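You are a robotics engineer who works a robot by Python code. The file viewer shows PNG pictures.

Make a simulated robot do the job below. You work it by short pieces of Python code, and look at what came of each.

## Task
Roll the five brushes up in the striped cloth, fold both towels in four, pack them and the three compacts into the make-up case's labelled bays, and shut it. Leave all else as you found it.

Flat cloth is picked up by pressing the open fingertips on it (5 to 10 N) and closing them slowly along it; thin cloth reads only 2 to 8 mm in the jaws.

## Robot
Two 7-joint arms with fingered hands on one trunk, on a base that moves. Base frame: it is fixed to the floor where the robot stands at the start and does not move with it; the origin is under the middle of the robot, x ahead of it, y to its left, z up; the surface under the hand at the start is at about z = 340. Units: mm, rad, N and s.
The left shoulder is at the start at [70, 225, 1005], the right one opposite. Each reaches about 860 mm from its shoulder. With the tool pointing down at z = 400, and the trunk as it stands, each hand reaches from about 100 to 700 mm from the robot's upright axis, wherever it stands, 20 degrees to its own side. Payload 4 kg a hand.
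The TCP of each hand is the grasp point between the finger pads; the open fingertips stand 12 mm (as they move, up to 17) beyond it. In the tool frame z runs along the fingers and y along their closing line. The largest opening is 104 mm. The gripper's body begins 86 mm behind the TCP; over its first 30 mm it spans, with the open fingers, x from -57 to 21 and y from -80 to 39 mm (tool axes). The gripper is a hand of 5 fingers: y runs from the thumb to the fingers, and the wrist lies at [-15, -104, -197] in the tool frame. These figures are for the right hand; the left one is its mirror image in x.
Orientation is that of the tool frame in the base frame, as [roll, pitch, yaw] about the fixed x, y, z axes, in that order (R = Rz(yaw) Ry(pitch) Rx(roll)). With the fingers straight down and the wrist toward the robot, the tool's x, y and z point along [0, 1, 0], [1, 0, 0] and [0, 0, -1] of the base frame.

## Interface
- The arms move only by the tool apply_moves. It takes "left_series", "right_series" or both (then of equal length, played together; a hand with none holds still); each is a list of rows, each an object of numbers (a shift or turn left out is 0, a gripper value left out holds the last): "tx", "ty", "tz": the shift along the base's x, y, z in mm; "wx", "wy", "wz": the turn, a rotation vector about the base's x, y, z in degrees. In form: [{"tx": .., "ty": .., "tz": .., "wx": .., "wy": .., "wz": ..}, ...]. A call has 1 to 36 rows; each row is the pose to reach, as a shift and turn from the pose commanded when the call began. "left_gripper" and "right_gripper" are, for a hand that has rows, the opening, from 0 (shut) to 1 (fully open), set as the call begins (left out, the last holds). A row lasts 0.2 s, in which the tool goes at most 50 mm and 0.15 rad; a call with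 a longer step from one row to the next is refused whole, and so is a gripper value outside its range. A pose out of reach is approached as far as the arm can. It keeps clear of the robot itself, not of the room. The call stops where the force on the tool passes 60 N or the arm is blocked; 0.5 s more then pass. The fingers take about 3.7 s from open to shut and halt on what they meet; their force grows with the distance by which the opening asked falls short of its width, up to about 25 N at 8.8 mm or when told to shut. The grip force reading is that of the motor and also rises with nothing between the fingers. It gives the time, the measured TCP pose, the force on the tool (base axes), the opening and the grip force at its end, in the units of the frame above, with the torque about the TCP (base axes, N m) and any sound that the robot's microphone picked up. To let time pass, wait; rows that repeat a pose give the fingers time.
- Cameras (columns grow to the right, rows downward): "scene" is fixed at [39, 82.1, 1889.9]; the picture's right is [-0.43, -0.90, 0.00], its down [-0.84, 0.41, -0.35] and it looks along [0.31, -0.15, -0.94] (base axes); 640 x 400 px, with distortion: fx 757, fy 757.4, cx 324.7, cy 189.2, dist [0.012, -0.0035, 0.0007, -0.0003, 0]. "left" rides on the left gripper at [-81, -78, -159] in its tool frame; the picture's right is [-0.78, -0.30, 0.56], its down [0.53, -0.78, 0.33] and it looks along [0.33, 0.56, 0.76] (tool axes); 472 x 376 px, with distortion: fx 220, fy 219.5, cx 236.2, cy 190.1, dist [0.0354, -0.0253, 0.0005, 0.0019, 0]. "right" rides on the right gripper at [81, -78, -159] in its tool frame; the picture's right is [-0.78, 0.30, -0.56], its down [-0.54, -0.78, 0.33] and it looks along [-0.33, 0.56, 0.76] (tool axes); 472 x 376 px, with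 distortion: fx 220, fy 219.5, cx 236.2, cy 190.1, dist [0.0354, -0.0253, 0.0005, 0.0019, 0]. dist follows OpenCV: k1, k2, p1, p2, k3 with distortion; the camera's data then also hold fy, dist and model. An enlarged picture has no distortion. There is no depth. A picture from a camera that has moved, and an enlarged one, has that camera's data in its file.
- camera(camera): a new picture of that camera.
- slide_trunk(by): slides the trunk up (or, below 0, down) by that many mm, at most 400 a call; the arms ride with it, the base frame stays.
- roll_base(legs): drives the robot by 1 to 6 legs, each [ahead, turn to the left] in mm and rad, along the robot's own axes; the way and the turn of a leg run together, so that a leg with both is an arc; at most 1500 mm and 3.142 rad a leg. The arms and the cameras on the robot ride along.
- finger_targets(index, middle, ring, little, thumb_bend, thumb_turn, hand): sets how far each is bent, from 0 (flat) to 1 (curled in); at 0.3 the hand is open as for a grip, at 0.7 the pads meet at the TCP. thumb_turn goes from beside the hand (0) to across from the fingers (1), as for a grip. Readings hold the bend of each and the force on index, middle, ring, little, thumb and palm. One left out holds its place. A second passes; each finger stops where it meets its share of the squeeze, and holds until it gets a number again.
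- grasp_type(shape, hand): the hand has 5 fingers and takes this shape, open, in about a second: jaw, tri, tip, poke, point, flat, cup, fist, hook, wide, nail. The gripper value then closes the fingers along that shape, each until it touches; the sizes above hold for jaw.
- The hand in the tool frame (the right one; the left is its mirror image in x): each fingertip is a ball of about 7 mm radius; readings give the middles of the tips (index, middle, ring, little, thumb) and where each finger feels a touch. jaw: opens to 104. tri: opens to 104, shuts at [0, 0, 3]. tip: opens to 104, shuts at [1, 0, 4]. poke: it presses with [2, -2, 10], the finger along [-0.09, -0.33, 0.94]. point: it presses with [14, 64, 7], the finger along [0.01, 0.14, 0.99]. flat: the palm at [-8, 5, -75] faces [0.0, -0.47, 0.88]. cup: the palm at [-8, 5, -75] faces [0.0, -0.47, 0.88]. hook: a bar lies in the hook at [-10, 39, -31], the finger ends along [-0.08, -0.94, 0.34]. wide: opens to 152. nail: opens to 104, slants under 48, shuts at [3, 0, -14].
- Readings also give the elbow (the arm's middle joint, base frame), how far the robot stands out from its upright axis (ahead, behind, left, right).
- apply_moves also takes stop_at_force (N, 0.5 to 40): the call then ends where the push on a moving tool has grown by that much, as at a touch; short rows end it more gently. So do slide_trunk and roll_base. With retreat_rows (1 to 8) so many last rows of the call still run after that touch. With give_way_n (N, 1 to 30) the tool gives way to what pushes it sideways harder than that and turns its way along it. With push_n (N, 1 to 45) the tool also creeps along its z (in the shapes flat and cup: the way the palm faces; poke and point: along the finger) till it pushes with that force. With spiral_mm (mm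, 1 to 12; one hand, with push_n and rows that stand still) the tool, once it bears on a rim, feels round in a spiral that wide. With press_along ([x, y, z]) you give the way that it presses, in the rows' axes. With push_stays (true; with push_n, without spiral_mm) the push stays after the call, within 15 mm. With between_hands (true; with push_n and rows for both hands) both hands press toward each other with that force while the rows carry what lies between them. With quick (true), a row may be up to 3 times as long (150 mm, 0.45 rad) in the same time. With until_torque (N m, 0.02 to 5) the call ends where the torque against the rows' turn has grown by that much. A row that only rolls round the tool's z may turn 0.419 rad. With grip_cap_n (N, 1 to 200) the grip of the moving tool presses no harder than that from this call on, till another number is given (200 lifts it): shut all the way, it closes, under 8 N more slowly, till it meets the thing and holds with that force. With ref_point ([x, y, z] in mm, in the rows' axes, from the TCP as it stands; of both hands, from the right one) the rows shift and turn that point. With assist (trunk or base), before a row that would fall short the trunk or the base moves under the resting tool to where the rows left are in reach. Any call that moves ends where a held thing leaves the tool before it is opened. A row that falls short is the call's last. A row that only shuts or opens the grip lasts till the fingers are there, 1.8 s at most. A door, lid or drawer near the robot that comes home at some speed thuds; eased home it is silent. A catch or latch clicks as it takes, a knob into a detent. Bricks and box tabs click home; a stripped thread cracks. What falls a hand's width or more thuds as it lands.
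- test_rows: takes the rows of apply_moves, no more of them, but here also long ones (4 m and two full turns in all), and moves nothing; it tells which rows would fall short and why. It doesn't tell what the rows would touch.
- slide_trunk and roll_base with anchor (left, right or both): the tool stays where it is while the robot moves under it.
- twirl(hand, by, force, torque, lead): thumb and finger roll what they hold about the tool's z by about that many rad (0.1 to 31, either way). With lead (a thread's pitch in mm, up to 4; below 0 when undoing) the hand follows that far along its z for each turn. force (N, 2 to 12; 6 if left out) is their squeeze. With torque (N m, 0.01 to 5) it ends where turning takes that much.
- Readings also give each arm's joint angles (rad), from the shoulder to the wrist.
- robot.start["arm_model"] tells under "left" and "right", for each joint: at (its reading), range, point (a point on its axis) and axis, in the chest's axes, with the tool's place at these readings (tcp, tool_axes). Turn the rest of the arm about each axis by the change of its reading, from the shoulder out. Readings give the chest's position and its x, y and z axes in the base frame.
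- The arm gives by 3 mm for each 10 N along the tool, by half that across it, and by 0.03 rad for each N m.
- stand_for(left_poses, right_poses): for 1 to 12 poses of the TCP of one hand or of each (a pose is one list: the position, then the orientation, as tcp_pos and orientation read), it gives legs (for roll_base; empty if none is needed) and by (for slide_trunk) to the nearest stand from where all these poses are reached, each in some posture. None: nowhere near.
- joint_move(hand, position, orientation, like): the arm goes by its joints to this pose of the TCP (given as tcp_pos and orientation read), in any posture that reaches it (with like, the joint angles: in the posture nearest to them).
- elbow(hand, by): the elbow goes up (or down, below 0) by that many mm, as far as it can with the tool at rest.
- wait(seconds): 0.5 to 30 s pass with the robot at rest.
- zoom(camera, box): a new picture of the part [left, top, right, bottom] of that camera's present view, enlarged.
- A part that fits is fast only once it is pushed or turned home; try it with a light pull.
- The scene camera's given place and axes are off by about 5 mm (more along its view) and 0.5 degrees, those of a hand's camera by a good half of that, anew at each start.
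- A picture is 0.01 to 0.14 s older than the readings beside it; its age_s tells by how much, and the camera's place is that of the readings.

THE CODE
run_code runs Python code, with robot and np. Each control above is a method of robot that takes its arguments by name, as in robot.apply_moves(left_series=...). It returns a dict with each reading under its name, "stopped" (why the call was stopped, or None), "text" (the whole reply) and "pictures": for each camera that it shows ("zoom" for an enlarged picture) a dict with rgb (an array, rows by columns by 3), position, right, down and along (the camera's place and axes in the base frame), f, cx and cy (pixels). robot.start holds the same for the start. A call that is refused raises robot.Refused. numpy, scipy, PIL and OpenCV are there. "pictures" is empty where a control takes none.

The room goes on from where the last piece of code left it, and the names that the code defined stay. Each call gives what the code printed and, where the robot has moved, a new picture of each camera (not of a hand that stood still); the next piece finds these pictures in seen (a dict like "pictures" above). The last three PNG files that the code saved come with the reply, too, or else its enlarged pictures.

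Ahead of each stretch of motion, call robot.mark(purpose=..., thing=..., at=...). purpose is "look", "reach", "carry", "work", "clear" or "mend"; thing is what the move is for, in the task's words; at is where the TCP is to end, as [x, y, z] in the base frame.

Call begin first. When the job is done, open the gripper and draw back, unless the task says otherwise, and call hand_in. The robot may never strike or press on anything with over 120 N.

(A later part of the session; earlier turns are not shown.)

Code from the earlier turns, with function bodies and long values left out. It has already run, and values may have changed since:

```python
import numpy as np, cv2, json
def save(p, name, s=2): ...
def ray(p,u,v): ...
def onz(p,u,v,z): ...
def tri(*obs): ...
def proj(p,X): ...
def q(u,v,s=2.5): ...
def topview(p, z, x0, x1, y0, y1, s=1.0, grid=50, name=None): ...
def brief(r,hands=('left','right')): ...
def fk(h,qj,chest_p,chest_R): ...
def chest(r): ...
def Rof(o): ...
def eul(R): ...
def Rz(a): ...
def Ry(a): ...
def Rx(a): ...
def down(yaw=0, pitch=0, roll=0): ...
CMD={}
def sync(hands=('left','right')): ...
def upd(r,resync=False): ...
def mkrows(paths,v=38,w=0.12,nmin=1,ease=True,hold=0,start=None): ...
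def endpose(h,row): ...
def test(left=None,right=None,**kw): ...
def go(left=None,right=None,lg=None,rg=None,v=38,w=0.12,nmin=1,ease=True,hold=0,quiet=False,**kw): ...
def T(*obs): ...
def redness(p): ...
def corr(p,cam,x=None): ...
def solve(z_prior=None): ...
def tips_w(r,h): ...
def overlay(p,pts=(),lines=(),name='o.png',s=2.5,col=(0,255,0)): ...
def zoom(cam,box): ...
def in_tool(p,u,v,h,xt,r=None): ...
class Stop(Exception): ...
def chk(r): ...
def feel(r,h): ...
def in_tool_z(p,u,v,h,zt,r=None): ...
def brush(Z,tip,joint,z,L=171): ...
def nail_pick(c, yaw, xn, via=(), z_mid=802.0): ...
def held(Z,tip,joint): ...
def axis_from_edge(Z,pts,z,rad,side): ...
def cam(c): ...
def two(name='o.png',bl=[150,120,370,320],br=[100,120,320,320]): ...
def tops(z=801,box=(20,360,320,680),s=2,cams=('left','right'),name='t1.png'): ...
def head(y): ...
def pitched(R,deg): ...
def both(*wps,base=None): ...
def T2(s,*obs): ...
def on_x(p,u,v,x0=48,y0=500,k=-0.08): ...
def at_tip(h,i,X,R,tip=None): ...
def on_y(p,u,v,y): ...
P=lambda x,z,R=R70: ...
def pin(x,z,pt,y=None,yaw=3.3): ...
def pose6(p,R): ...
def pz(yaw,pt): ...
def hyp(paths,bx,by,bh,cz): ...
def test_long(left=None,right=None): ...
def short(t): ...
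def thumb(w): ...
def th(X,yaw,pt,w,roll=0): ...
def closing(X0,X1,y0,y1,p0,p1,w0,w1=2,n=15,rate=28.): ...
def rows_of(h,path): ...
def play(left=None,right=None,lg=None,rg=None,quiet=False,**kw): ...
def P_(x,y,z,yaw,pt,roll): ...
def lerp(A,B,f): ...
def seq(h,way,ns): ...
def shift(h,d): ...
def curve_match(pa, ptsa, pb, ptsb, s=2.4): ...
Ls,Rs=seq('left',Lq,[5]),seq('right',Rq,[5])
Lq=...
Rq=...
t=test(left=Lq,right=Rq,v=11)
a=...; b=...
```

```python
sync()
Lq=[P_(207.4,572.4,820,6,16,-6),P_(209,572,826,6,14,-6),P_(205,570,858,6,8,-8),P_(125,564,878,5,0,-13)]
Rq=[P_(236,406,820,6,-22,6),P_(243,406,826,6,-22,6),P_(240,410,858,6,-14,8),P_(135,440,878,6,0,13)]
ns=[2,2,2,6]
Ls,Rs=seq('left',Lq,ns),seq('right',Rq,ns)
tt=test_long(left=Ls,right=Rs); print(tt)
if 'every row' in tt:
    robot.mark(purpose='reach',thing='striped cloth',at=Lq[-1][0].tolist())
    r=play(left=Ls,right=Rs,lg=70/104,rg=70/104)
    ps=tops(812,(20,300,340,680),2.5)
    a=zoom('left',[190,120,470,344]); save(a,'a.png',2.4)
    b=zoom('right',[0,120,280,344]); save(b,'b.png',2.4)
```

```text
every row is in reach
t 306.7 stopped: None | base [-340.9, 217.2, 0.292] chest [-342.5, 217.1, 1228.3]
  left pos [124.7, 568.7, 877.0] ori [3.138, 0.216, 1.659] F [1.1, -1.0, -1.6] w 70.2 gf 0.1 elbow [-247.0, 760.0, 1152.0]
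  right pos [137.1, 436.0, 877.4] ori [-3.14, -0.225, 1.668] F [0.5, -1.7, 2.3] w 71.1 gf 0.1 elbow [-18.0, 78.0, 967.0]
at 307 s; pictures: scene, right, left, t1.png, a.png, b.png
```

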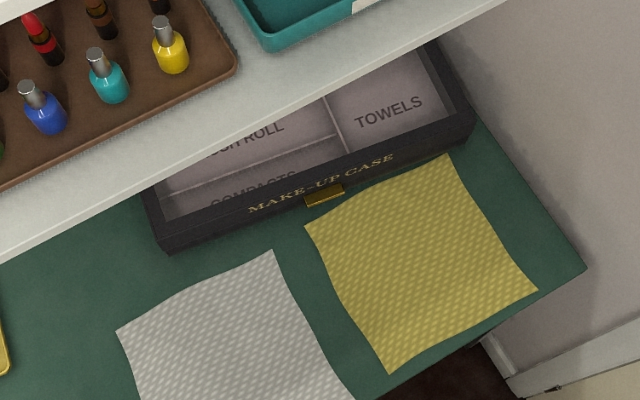

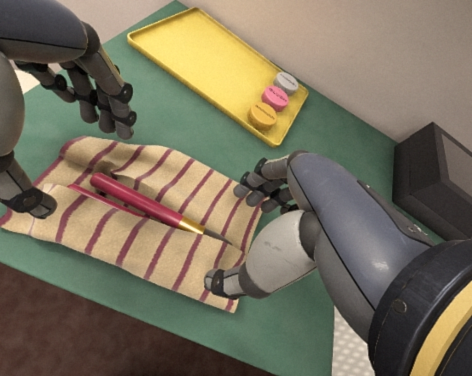

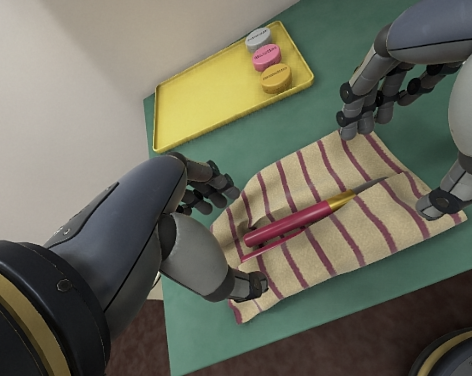

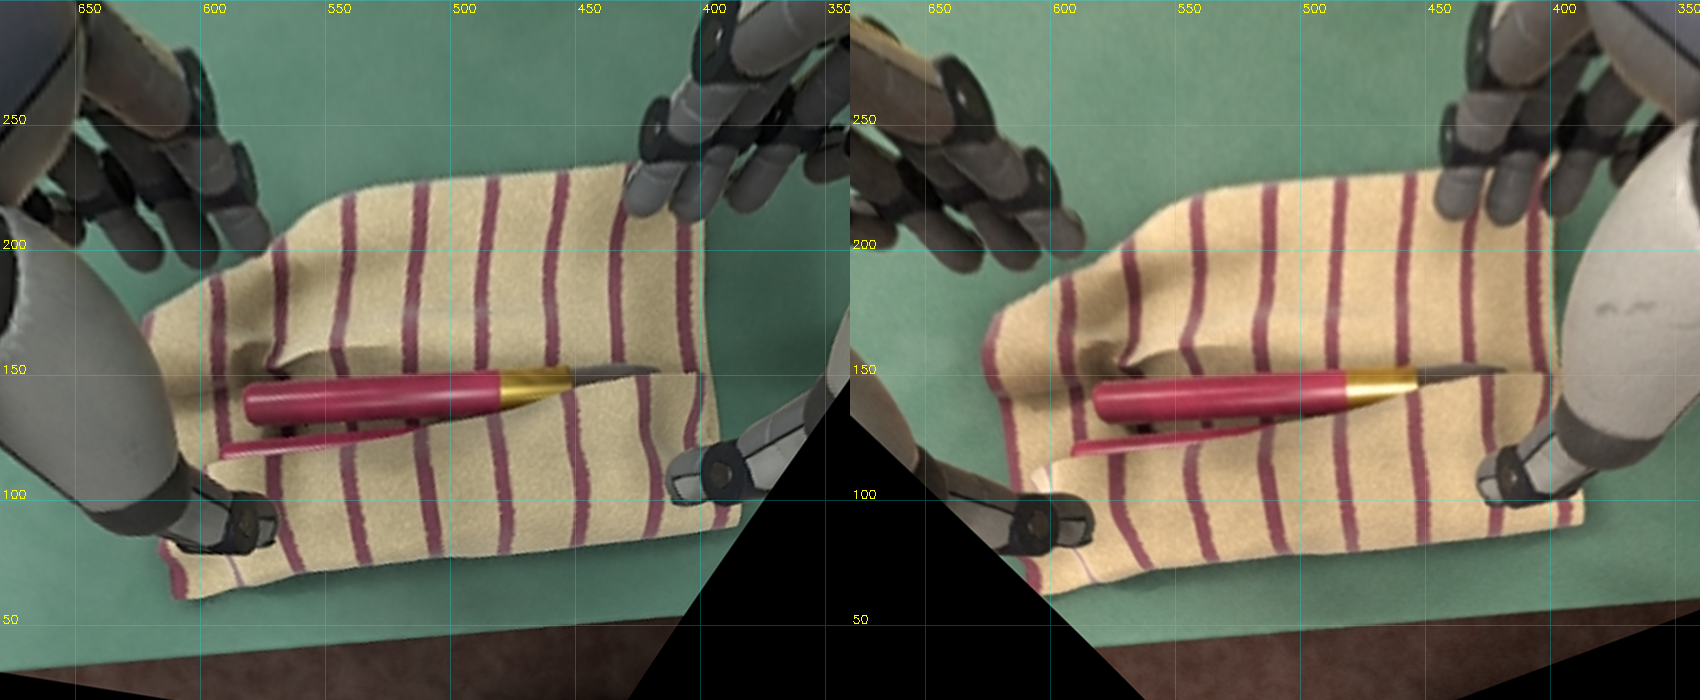

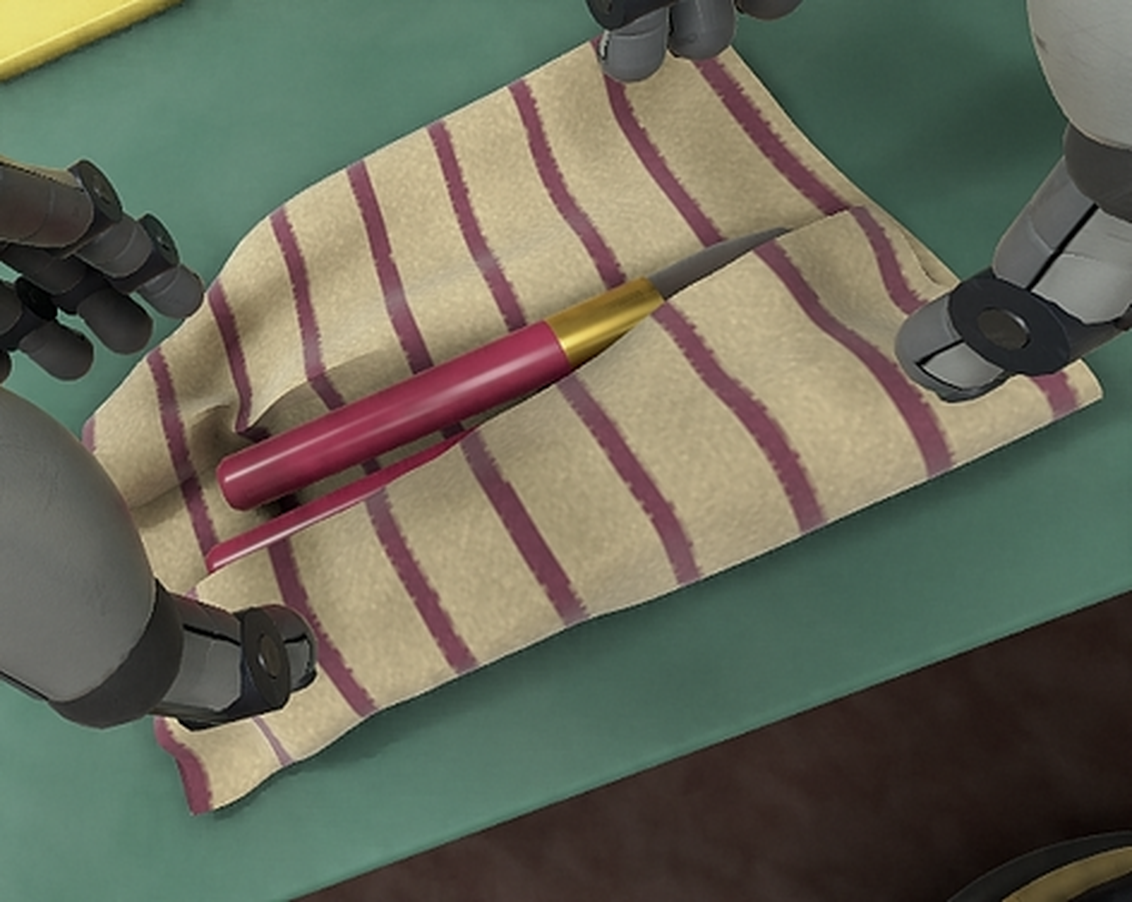

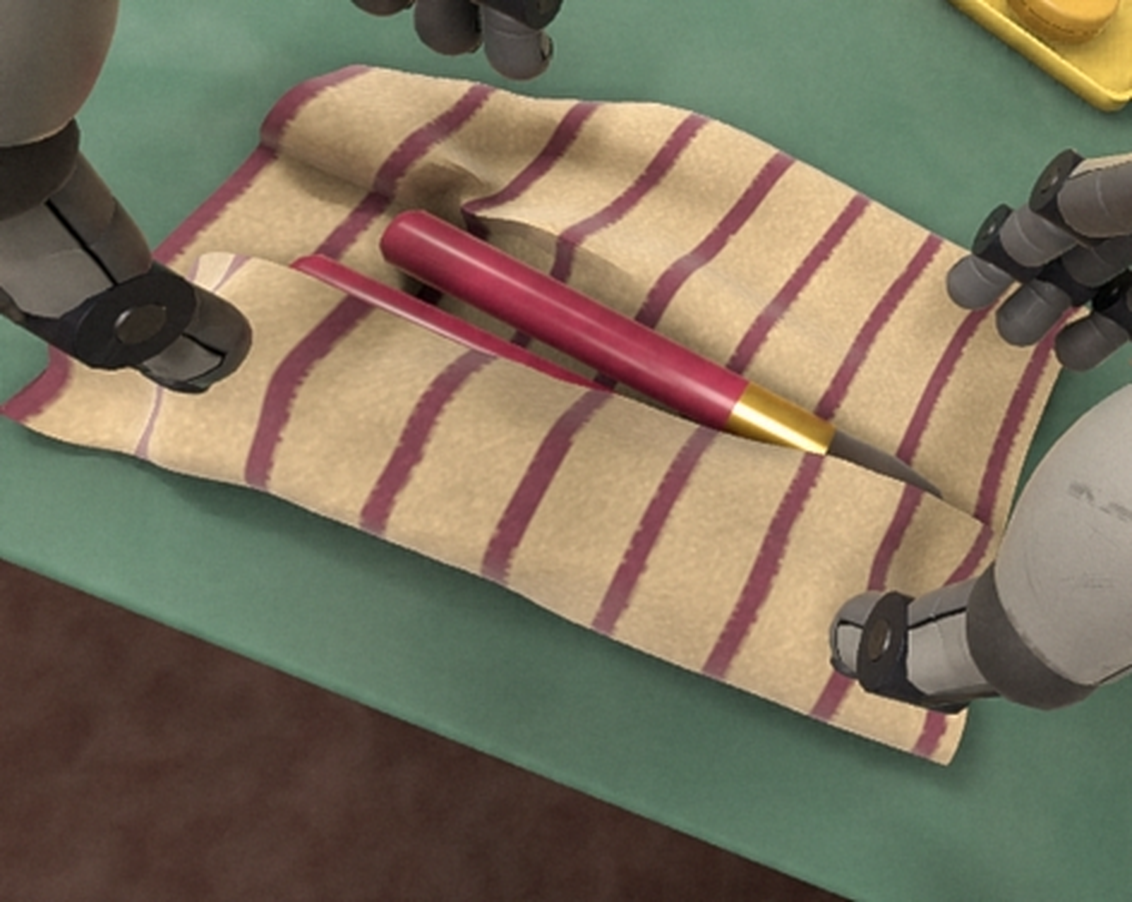

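```python
print('s6',curve_match(a,[(281,546),(300,600),(325,650),(362,708)],b,[(362,300),(320,335),(282,380),(262,440),(258,485)]))
print('s5',curve_match(a,[(377,495),(395,545),(430,605),(464,668)],b,[(482,352),(440,385),(410,440),(382,495),(372,530)]))
print('s4',curve_match(a,[(472,435),(490,480),(530,545),(573,618)],b,[(600,392),(560,440),(520,500),(495,575)]))
print('s3',curve_match(a,[(567,378),(600,430),(650,490),(688,578)],b,[(708,432),(665,490),(630,560),(603,628)]))
print('s2',curve_match(a,[(661,305),(700,365),(770,445),(812,528)],b,[(815,455),(785,520),(745,600),(715,672)]))
for nm,pa,pb in [('last h',(228,484),(398,243)),('last f',(558,343),(738,405)),('4th h',(212,560),(303,265)),('ridge s6',(243,428),(470,212)),('ridge s5',(315,372),(568,240)),('far s5',(278,212),(700,118)),('far s6',(215,288),(588,105)),('far s7',(153,355),(483,88)),('s7 in',(193,592),(242,258))]:
    print(nm,T2(2.4,(a,*pa),(b,*pb)))
```

```text
s6 [([111.0, 565.0, 830.0], 0.0), ([97.0, 563.0, 835.0], 0.1), ([85.0, 562.0, 829.0], 0.0), ([73.0, 563.0, 804.0], 0.0)]
s5 [([117.0, 539.0, 826.0], 0.1), ([102.0, 538.0, 832.0], 0.1), ([88.0, 535.0, 828.0], 0.0), ([75.0, 534.0, 812.0], 0.5)]
s4 [([124.0, 511.0, 823.0], 0.0), ([112.0, 511.0, 824.0], 0.1), ([93.0, 509.0, 831.0], 0.1), ([79.0, 506.0, 813.0], 0.6)]
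s3 [([131.0, 483.0, 819.0], 0.0), ([113.0, 483.0, 829.0], 0.1), ([95.0, 481.0, 839.0], 0.1), ([80.0, 478.0, 811.0], 0.6)]
s2 [([138.0, 456.0, 826.0], 0.2), ([122.0, 454.0, 821.0], 0.1), ([97.0, 454.0, 835.0], 0.1), ([82.0, 450.0, 814.0], 1.0)]
last h (array([140.9, 582.5, 801.5]), [1.3, 1.3])
last f (array([143. , 480.4, 814.8]), [0.3, 0.3])
4th h (array([119.8, 590.9, 809.1]), [0.1, 0.1])
ridge s6 (array([155.7, 572.4, 806.3]), [0.1, 0.1])
ridge s5 (array([160.6, 545. , 813.6]), [0.3, 0.3])
far s5 (array([217.8, 539.3, 816.1]), [0.1, 0.1])
far s6 (array([199.9, 566.6, 816.3]), [0.0, 0.0])
far s7 (array([189.6, 594.3, 809.9]), [0.3, 0.3])
s7 in (array([109.3, 592.9, 825.7]), [0.5, 0.5])
at 307 s; pictures: none, as the robot has not moved
```

```python
sync()
def mid(xt,zt,xf,zf,y,yaw,roll):
    # pose from thumb ball (xt,zt) and finger ball (xf,zf)
    pt=np.degrees(np.arctan2(zf-zt,xf-xt)); R=down(yaw,pt,roll)
    return (np.array([(xt+xf)/2,y,(zt+zf)/2])-R@np.array([0,0,3.8]),R)
Lq=[mid(61,850,157,852,562,3,-15),mid(61,811,157,814,561,3,-15)]
Rq=[mid(71,850,160,852,448,4,15),mid(71,811,160,813.5,448,4,15)]
ns=[3,4]
Ls,Rs=seq('left',Lq,ns),seq('right',Rq,ns)
L2=[mid(80,826,138,813.5,561,3,-15)]; R2=[mid(83,818,142,813,448,4,15)]
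tt=test_long(left=Ls+L2,right=Rs+R2); print(tt)
if 'every row' in tt:
    robot.mark(purpose='work',thing='striped cloth',at=L2[-1][0].tolist())
    r=play(left=Ls,right=Rs,lg=84/104,rg=75/104); print(tips_w(r,'left').round(),tips_w(r,'right').round())
    a=cam('left');b=cam('right'); save(np.hstack([a['rgb'],b['rgb']]),'c.png',1.8)
    r=play(left=seq('left',L2,[8])+L2*2,right=seq('right',R2,[7])+R2*3,lg=40/104,rg=40/104,grip_cap_n=12); print(tips_w(r,'left').round(),tips_w(r,'right').round())
    a=zoom('left',[190,100,470,324]); save(a,'a.png',2.4)
    b=zoom('right',[0,100,280,324]); save(b,'b.png',2.4)
```

```text
every row is in reach
t 308.6 stopped: None | base [-340.9, 217.2, 0.292] chest [-343.1, 216.9, 1228.4]
  left pos [108.4, 561.5, 817.1] ori [3.109, 0.262, 1.625] F [0.8, -1.3, 1.6] w 84.5 gf 0.0 elbow [-257.0, 755.0, 1123.0]
  right pos [115.3, 447.0, 815.9] ori [3.111, -0.258, 1.647] F [0.5, -2.0, 1.8] w 75.9 gf 0.0 elbow [-49.0, 74.0, 946.0]
[[157. 558. 816.]
 [157. 573. 812.]
 [157. 590. 810.]
 [153. 609. 821.]
 [ 59. 557. 813.]] [[158. 457. 814.]
 [161. 440. 810.]
 [162. 424. 810.]
 [166. 406. 820.]
 [ 69. 444. 811.]]
t 311.4 stopped: None | base [-340.9, 217.2, 0.292] chest [-343.4, 216.9, 1229.7]
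  left pos [109.8, 561.6, 824.6] ori [-2.934, 0.26, 1.62] F [2.0, -1.4, 0.5] w 36.3 gf 0.5 elbow [-216.0, 747.0, 1146.0]
  right pos [113.0, 447.2, 821.6] ori [-3.062, -0.263, 1.648] F [0.3, -1.9, 3.5] w 41.4 gf 4.1 elbow [-40.0, 77.0, 953.0]
[[134. 555. 818.]
 [132. 571. 813.]
 [128. 588. 814.]
 [132. 606. 821.]
 [ 84. 560. 827.]] [[137. 457. 818.]
 [139. 440. 813.]
 [142. 423. 812.]
 [139. 405. 820.]
 [ 80. 445. 822.]]
at 312 s; pictures: scene, right, left, c.png, a.png, b.png
```

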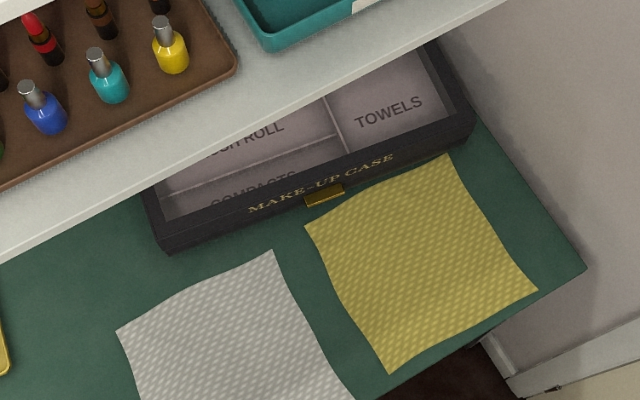

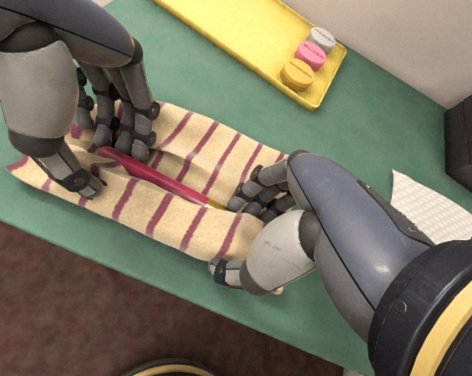

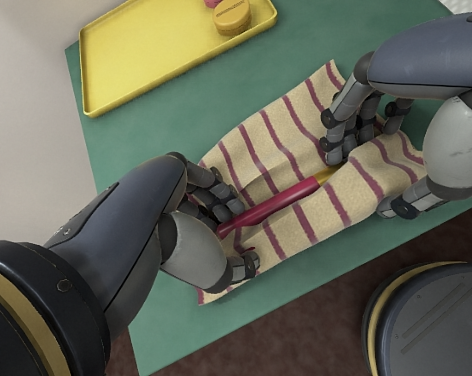

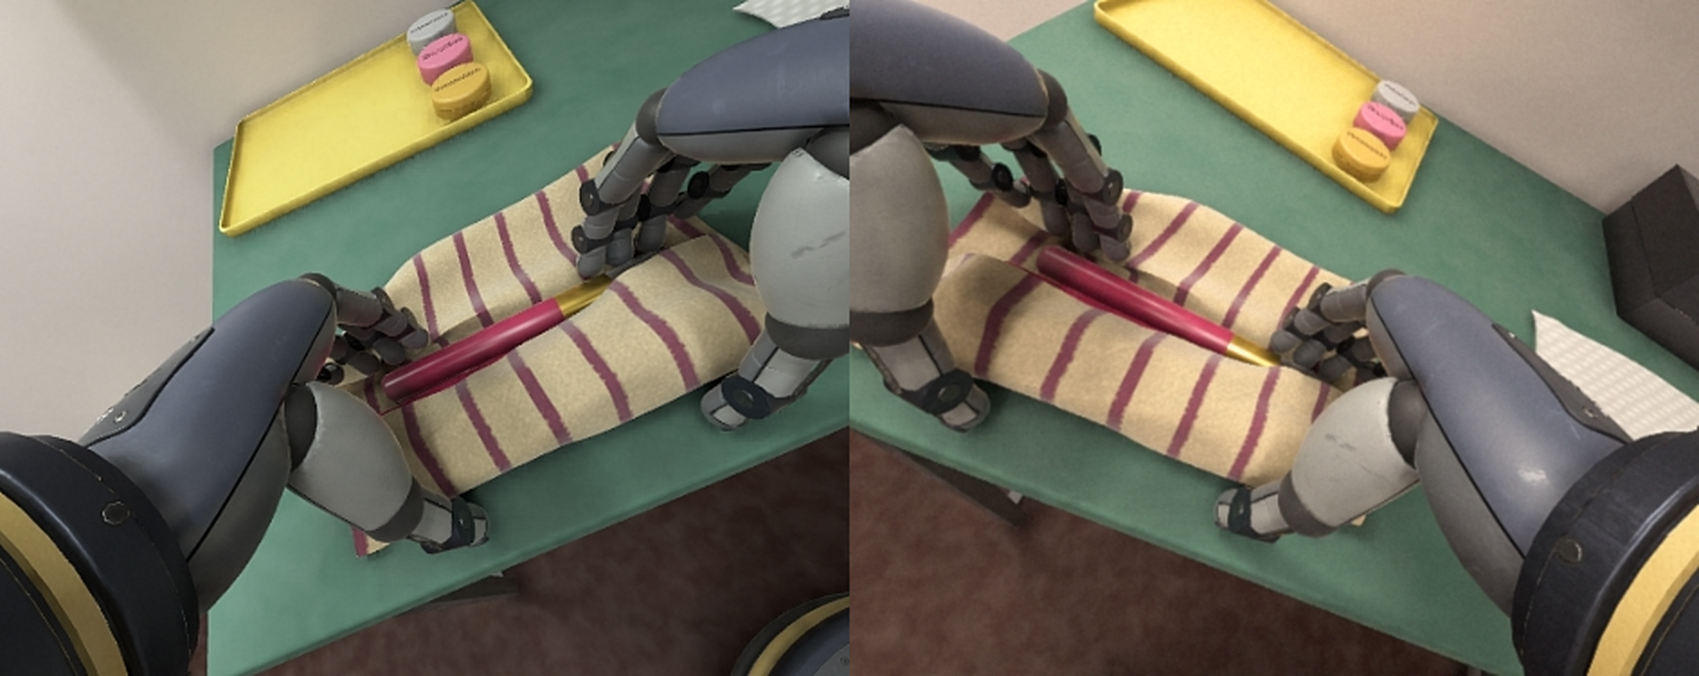

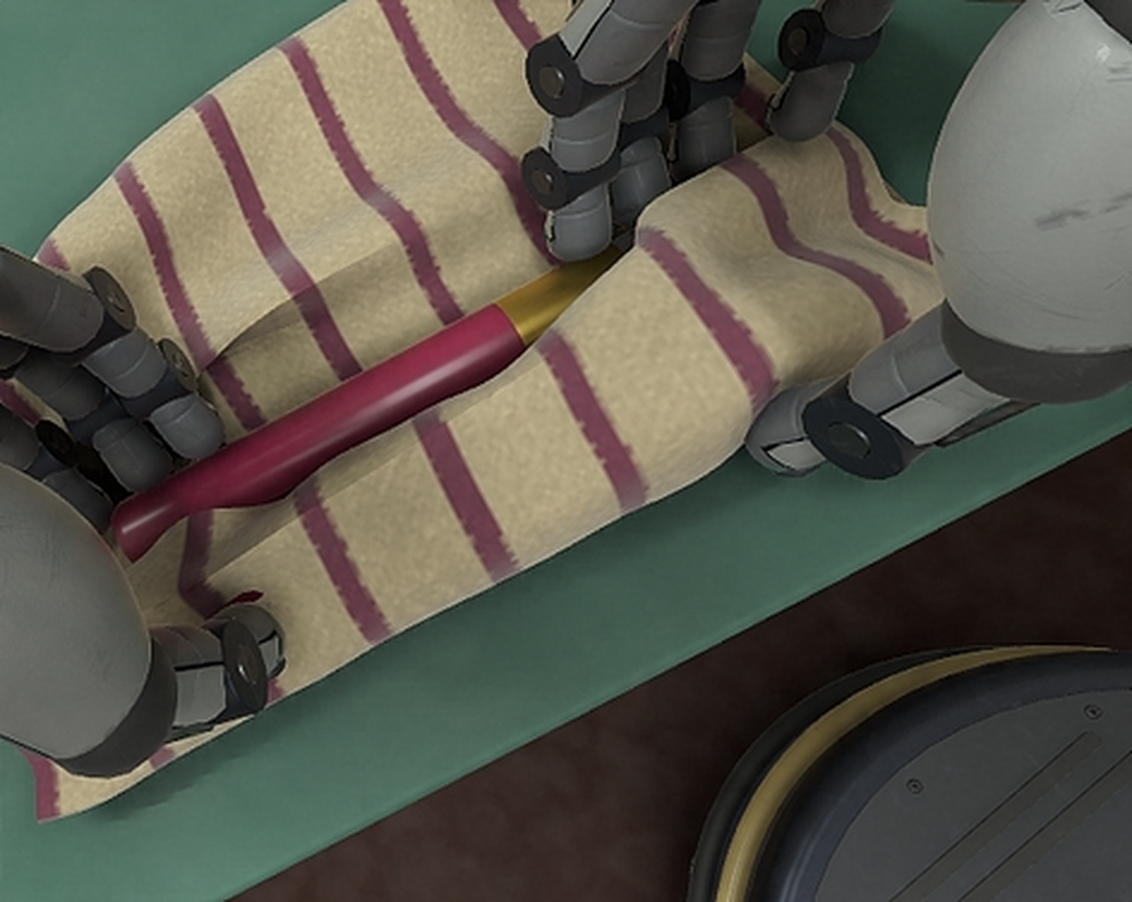

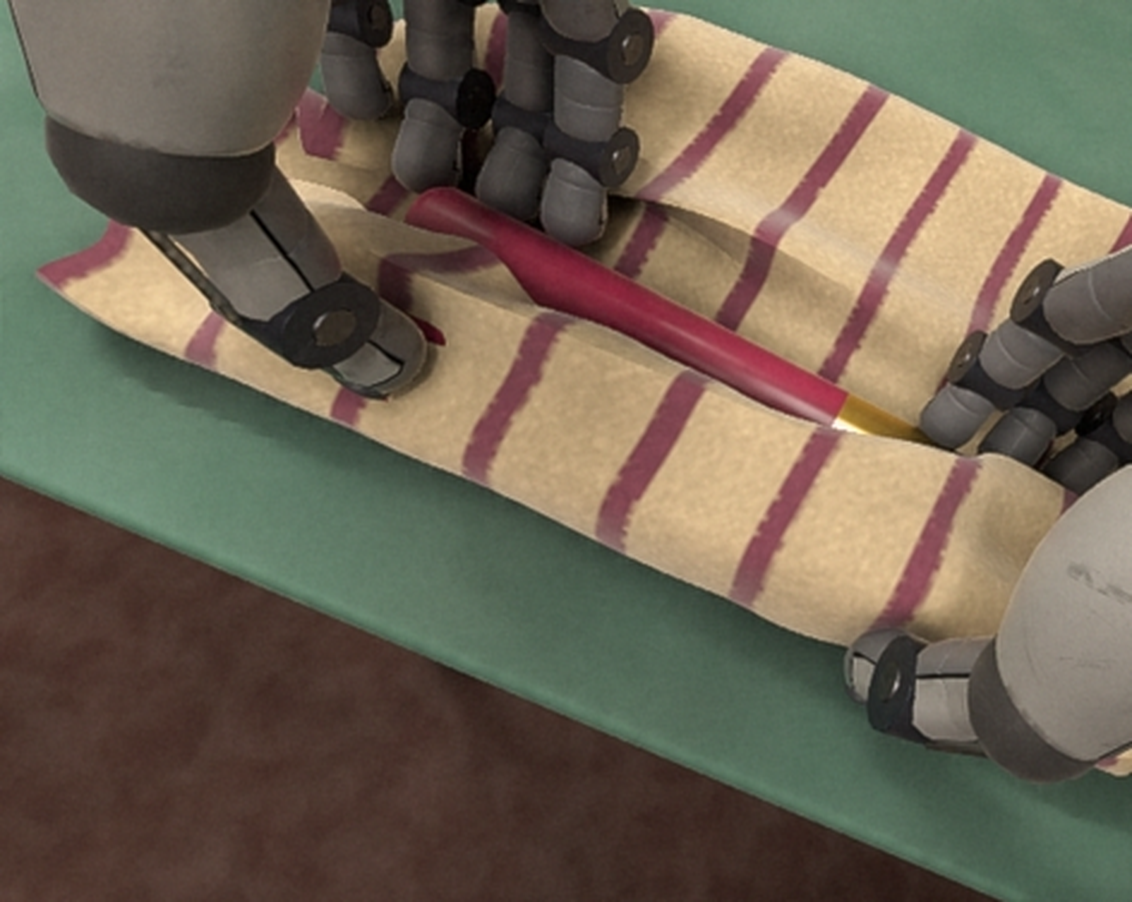

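```python
for nm,pa,pb in [('s6e',(203,512),(497,255)),('s6k',(188,580),(390,268)),('s5k',(303,497),(552,318)),('s4e',(427,412),(698,375)),('s3e',(550,335),(828,432)),('s2e',(645,232),(968,460)),('ferr',(505,312),(845,402)),('hend',(122,530),(425,205))]:
    print(nm,T2(2.4,(a,*pa),(b,*pb)))
print('s4',curve_match(a,[(430,428),(460,490),(490,550),(505,575)],b,[(695,378),(660,430),(622,490),(610,540)]))
a=zoom('left',[205,170,335,274]);b=zoom('right',[80,125,210,229]); save(a,'a.png',2.2); save(b,'b.png',2.2)
```

```text
s6e (array([114.8, 558. , 819.4]), [0.7, 0.7])
s6k (array([ 98.8, 564.9, 830.9]), [1.0, 1.0])
s5k (array([104.7, 535.4, 833.2]), [0.3, 0.3])
s4e (array([108.8, 505.7, 836.2]), [0.8, 0.8])
s3e (array([111.7, 478.2, 838.1]), [1.2, 1.2])
s2e (array([124.6, 449.9, 831.7]), [1.1, 1.1])
ferr (array([125.7, 479.1, 821.5]), [0.3, 0.3])
hend (array([120. , 579.5, 812.4]), [0.2, 0.2])
s4 [([106.0, 506.0, 836.0], 0.0), ([94.0, 506.0, 832.0], 0.0), ([81.0, 506.0, 824.0], 0.0), ([77.0, 505.0, 817.0], 0.3)]
at 312 s; pictures: a.png, b.png
```

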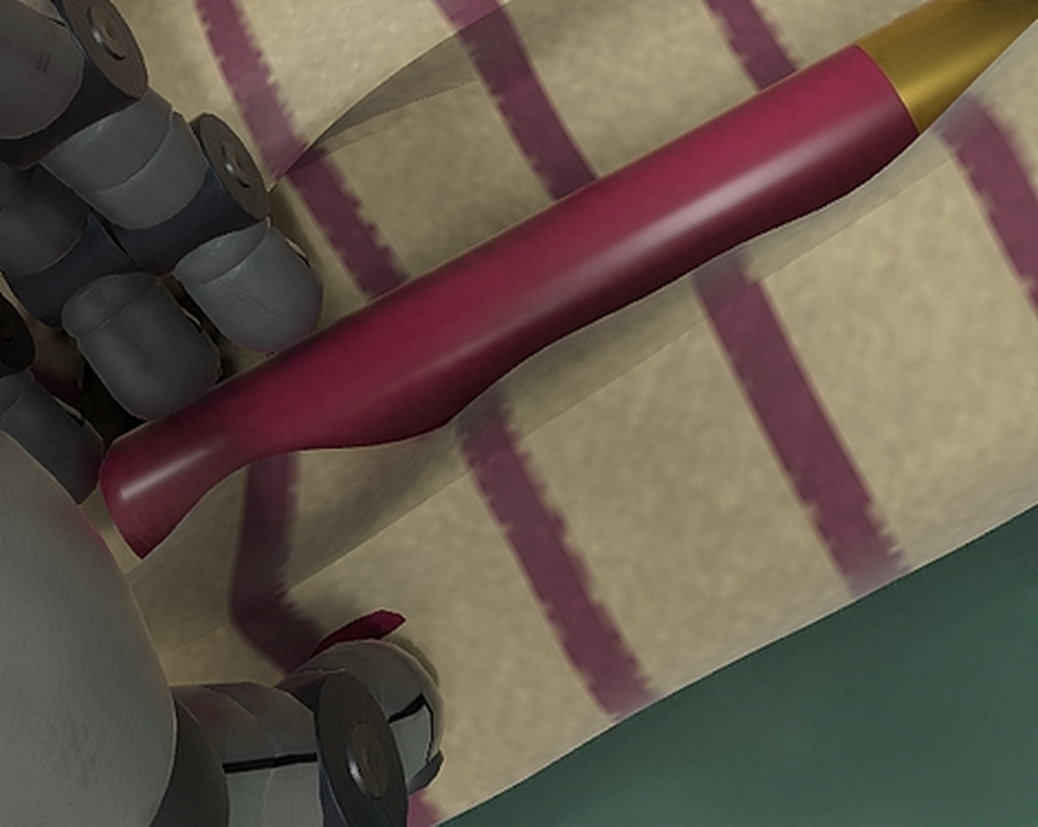

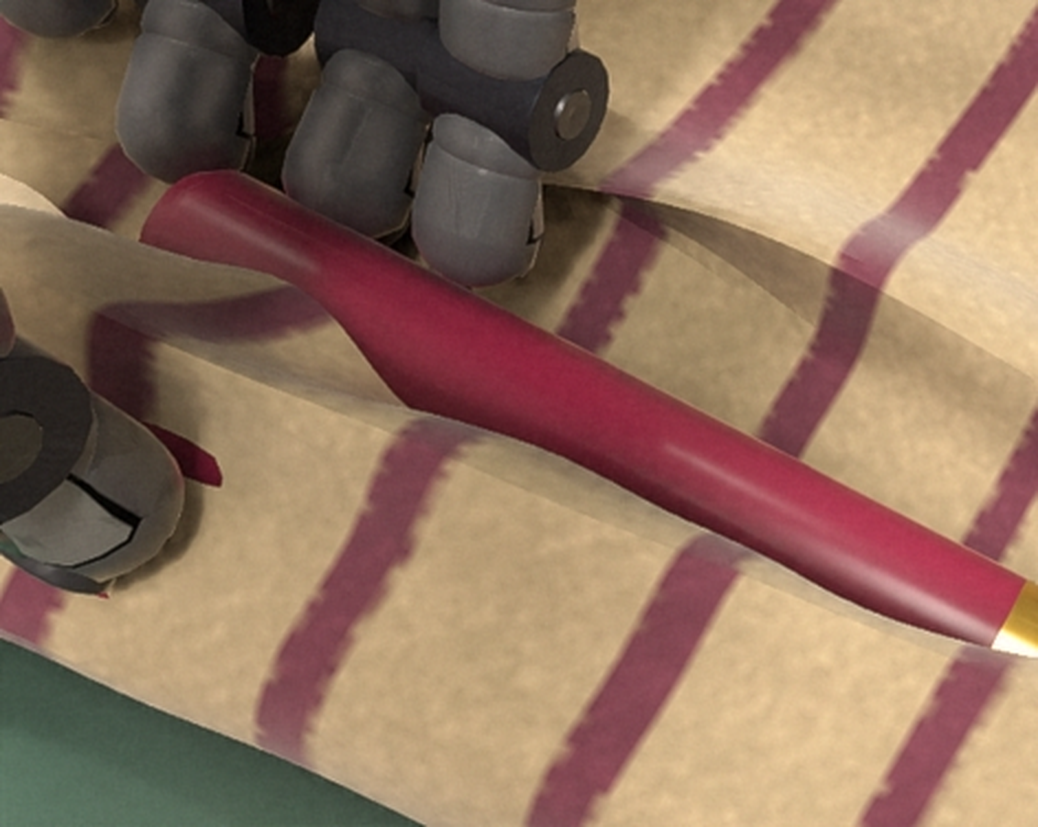

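```python
sync()
Lq=[(CMD['left'][0]+[0,0,2],CMD['left'][1]),P_(110,564,858,3,-12,-13),P_(116,598,866,3,-12,-5)]
Rq=[(CMD['right'][0]+[0,0,2],CMD['right'][1]),P_(114,445,858,4,-8,13),P_(126,408,866,4,-12,5)]
ns=[2,3,3]
Ls,Rs=seq('left',Lq,ns),seq('right',Rq,ns)
tt=test_long(left=Ls,right=Rs); print(tt)
if 'every row' in tt:
    robot.mark(purpose='mend',thing='striped cloth',at=Lq[-1][0].tolist())
    r=play(left=Ls,right=Rs,lg=50/104,rg=50/104); print(tips_w(r,'left').round(),tips_w(r,'right').round())
    a=zoom('left',[190,120,470,344]); save(a,'a.png',2.4)
    b=zoom('right',[0,120,280,344]); save(b,'b.png',2.4)
    ps=tops(815,(20,300,340,680),2.5)
```

```text
every row is in reach
t 313.9 stopped: None | base [-340.9, 217.2, 0.292] chest [-342.9, 217.0, 1229.7]
  left pos [115.7, 598.9, 865.1] ori [-2.922, 0.09, 1.631] F [0.5, -2.1, -0.6] w 49.3 gf 0.1 elbow [-216.0, 753.0, 1169.0]
  right pos [125.9, 407.4, 863.2] ori [-2.931, -0.09, 1.634] F [0.1, -1.3, -0.1] w 48.2 gf 0.1 elbow [-11.0, 86.0, 975.0]
[[146. 594. 855.]
 [144. 610. 853.]
 [147. 627. 856.]
 [149. 643. 866.]
 [ 83. 598. 870.]] [[155. 417. 853.]
 [157. 400. 852.]
 [159. 382. 854.]
 [163. 366. 864.]
 [ 93. 405. 867.]]
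at 314 s; pictures: scene, right, left, a.png, b.png, t1.png
```

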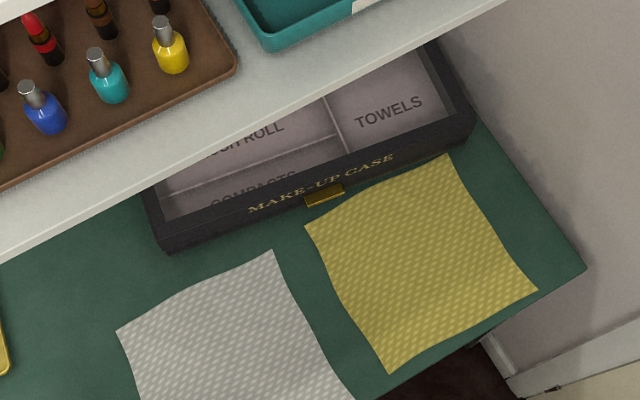

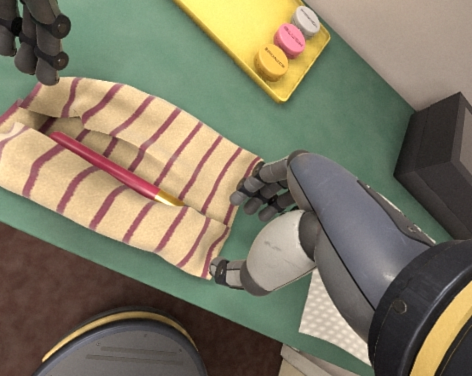

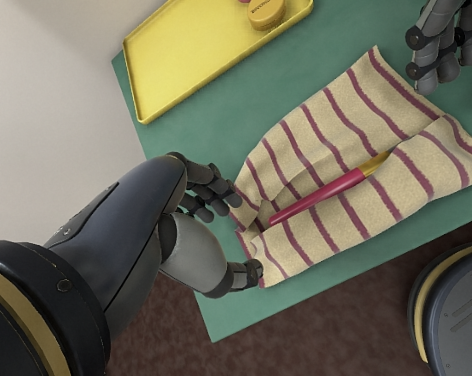

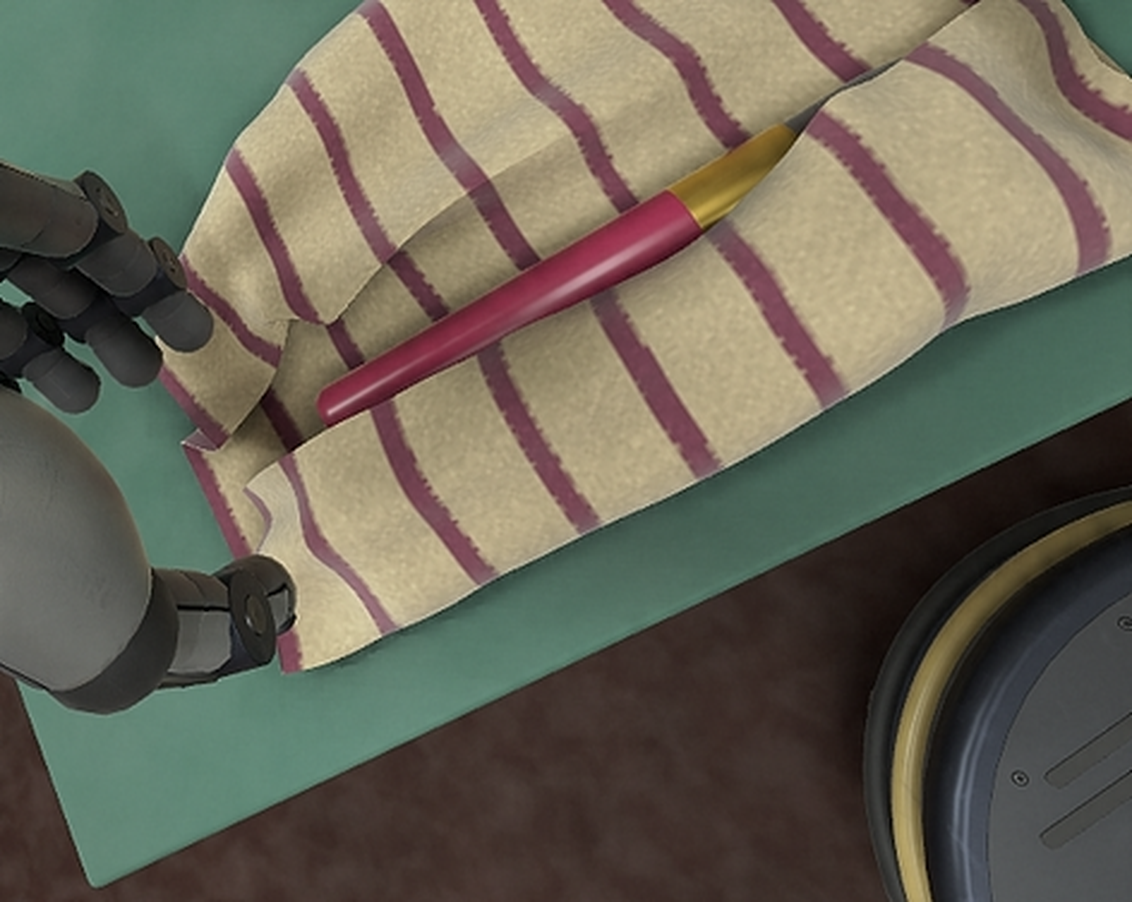

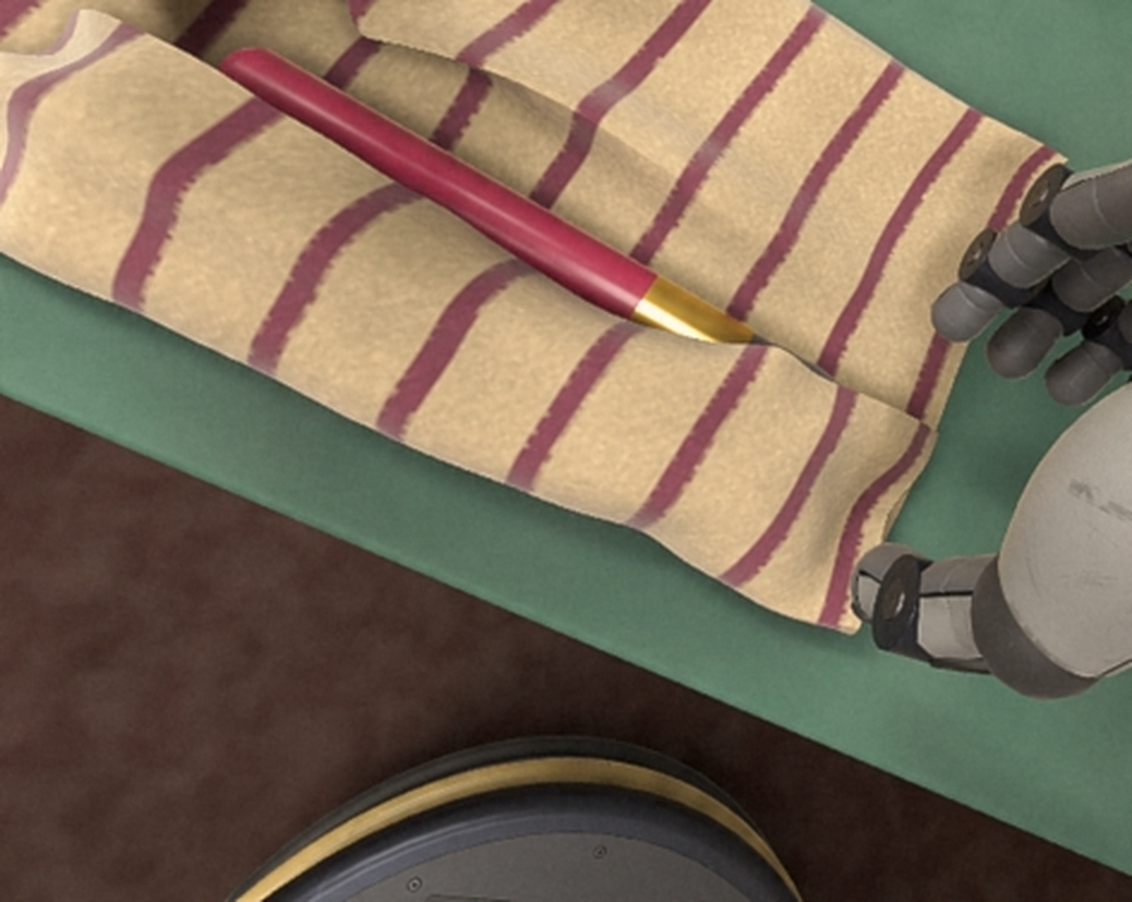

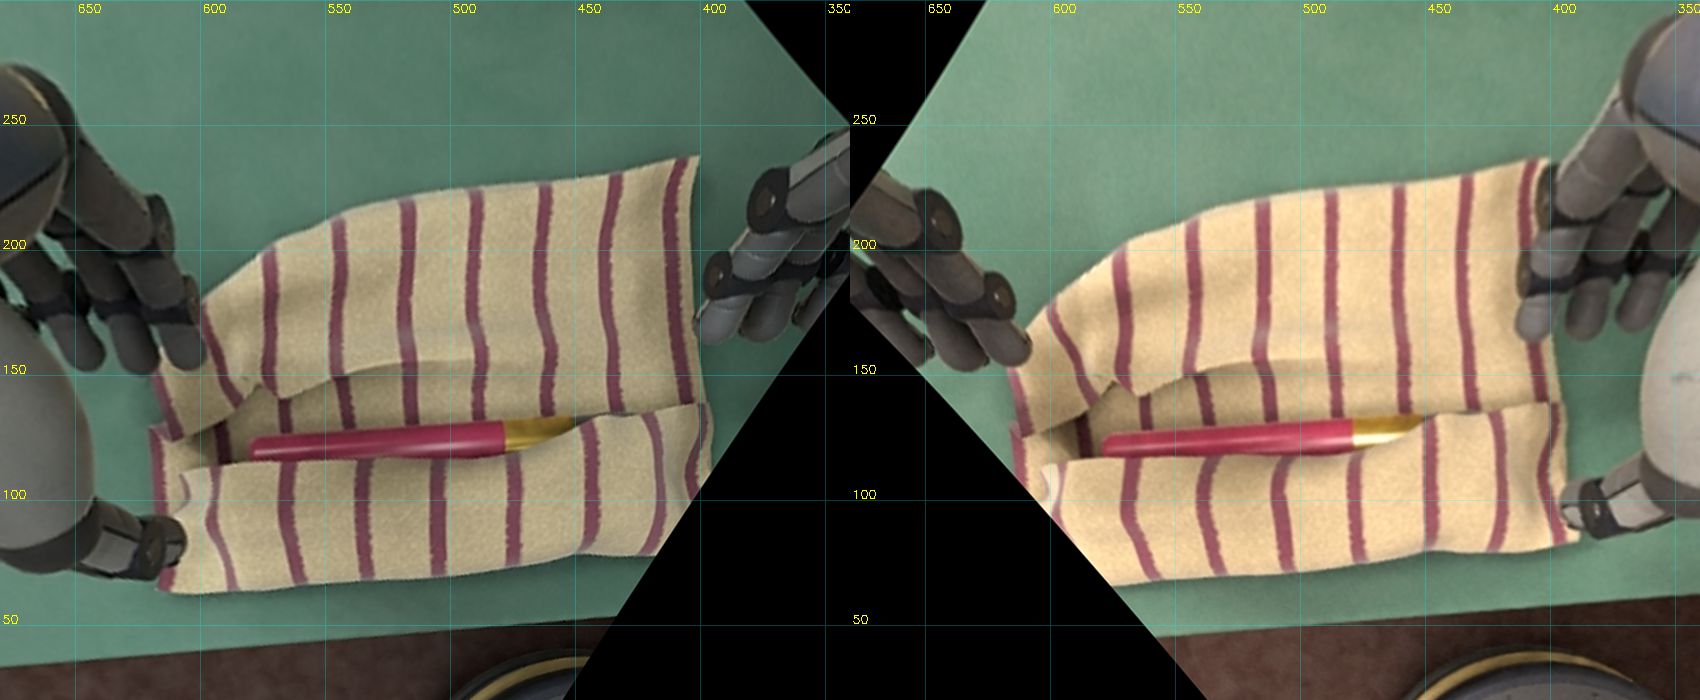

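```python
for nm,pa,pb in [('s8e',(247,489),(82,12)),('s7e',(288,456),(130,30)),('s6e',(380,404),(268,108)),('s5e',(488,347),(405,193)),('s4e',(602,295),(522,266)),('s3e',(720,230),(628,325)),('s2e',(815,118),(758,347)),('s1e',(918,50),(847,392)),('hend',(328,405),(238,62)),('ferr',(683,208),(645,297)),('pleat s6',(312,320),(360,35)),('pleat s5',(388,258),(470,63))]:
    print(nm,T2(2.4,(a,*pa),(b,*pb)))
print('s6',curve_match(a,[(390,440),(410,480),(445,530),(484,578)],b,[(265,108),(215,140),(170,180),(145,240),(125,300)]))
print('s4',curve_match(a,[(612,325),(640,370),(680,425),(706,470)],b,[(520,266),(480,290),(440,345),(405,400),(390,432)]))
print('s7',curve_match(a,[(300,500),(320,545),(355,585),(386,628)],b,[(128,30),(80,62),(30,90),(15,130),(5,200)]))
print('s1',curve_match(a,[(960,70),(1020,130),(1080,195),(1095,262)],b,[(846,392),(830,440),(800,500),(765,555),(735,582)]))
```

```text
s8e (array([113. , 612.2, 799.5]), [1.2, 1.2])
s7e (array([112.3, 590.5, 822.6]), [0.5, 0.5])
s6e (array([114.2, 563.2, 821.7]), [0.4, 0.4])
s5e (array([115.6, 533.4, 817.8]), [0.0, 0.0])
s4e (array([115.5, 504.4, 817.7]), [0.5, 0.5])
s3e (array([115.9, 477. , 825.5]), [0.5, 0.5])
s2e (array([128.2, 449.4, 827.3]), [0.2, 0.2])
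s1e (array([132.9, 423.3, 820.6]), [0.1, 0.1])
hend (array([120.6, 576.9, 814.7]), [0.0, 0.0])
ferr (array([126.2, 478.2, 813.7]), [0.2, 0.2])
pleat s6 (array([149.7, 575.8, 788.3]), [1.2, 1.2])
pleat s5 (array([151.6, 545.6, 808.9]), [0.8, 0.8])
s6 [([105.0, 565.0, 823.0], 0.0), ([94.0, 564.0, 825.0], 0.1), ([80.0, 563.0, 816.0], 0.0), ([68.0, 561.0, 808.0], 0.9)]
s4 [([107.0, 507.0, 824.0], 0.0), ([95.0, 506.0, 823.0], 0.1), ([81.0, 505.0, 821.0], 0.1), ([71.0, 504.0, 811.0], 0.6)]
s7 [([101.0, 592.0, 822.0], 0.1), ([89.0, 593.0, 819.0], 0.0), ([77.0, 592.0, 807.0], 0.1), ([69.0, 586.0, 815.0], 4.5)]
s1 [([123.0, 423.0, 828.0], 0.0), ([108.0, 420.0, 824.0], 0.0), ([91.0, 421.0, 826.0], 0.0), ([80.0, 422.0, 816.0], 0.8)]
at 314 s; pictures: none, as the robot has not moved
```

```python
sync()
Lq=[mid(78,818,127,819,597,3,-5)]; Rq=[mid(103,828,149,815,406,4,5)]
Ls,Rs=seq('left',Lq,[5]),seq('right',Rq,[5])
L2=[mid(95,822,110,823,597,3,-5)]; R2=[mid(119,826,134,822,406,4,5)]
tt=test_long(left=Ls+L2,right=Rs+R2); print(tt)
if 'every row' in tt:
    r=play(left=Ls,right=Rs,lg=34/104,rg=33/104); print(tips_w(r,'left').round(),tips_w(r,'right').round())
    a=cam('left');b=cam('right'); save(np.hstack([a['rgb'],b['rgb']]),'c.png',1.8)
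    r=play(left=seq('left',L2,[6])+L2*2,right=seq('right',R2,[6])+R2*2,lg=0,rg=0,grip_cap_n=14); print(tips_w(r,'left').round(),tips_w(r,'right').round())
    r=go(left=[shift('left',[5,0,14])],right=[shift('right',[3,0,14])],v=7)
    a=zoom('left',[190,100,470,324]); save(a,'a.png',2.4)
    b=zoom('right',[0,80,280,304]); save(b,'b.png',2.4)
```

```text
every row is in reach
t 315.4 stopped: None | base [-340.9, 217.2, 0.292] chest [-343.1, 217.1, 1228.5]
  left pos [102.8, 596.8, 822.5] ori [3.117, 0.084, 1.616] F [1.3, -1.2, 0.4] w 35.2 gf 0.1 elbow [-256.0, 760.0, 1142.0]
  right pos [127.0, 406.0, 825.0] ori [-2.861, -0.082, 1.645] F [-0.9, -1.6, 2.3] w 33.9 gf 0.1 elbow [-14.0, 83.0, 972.0]
[[126. 591. 819.]
 [127. 609. 818.]
 [126. 627. 821.]
 [127. 641. 832.]
 [ 77. 595. 819.]] [[149. 414. 815.]
 [150. 397. 814.]
 [152. 381. 816.]
 [158. 366. 826.]
 [102. 403. 830.]]
t 317.5 stopped: None | base [-340.9, 217.2, 0.292] chest [-343.1, 217.0, 1228.5]
  left pos [102.3, 596.6, 826.6] ori [3.068, 0.087, 1.619] F [1.7, -1.3, -0.1] w 0.0 gf 7.3 elbow [-265.0, 762.0, 1138.9]
  right pos [127.2, 405.7, 827.8] ori [-2.882, -0.081, 1.647] F [0.5, -1.1, 0.5] w 0.0 gf 13.7 elbow [-14.0, 82.0, 971.0]
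[[106. 591. 823.]
 [103. 608. 822.]
 [102. 624. 822.]
 [101. 640. 836.]
 [ 94. 595. 822.]] [[128. 413. 825.]
 [127. 395. 822.]
 [129. 379. 825.]
 [135. 363. 835.]
 [122. 405. 827.]]
t 318.8 stopped: None | base [-340.9, 217.2, 0.292] chest [-343.0, 217.1, 1228.5]
  left pos [108.1, 596.9, 840.5] ori [3.068, 0.087, 1.619] F [1.0, -3.0, 0.0] w 0.0 gf 13.9 elbow [-263.0, 763.0, 1145.0]
  right pos [130.3, 405.9, 841.6] ori [-2.882, -0.081, 1.647] F [-0.4, -2.7, -0.9] w 0.0 gf 3.2 elbow [-10.0, 84.0, 975.0]
at 319 s; pictures: scene, right, left, c.png, a.png, b.png
```

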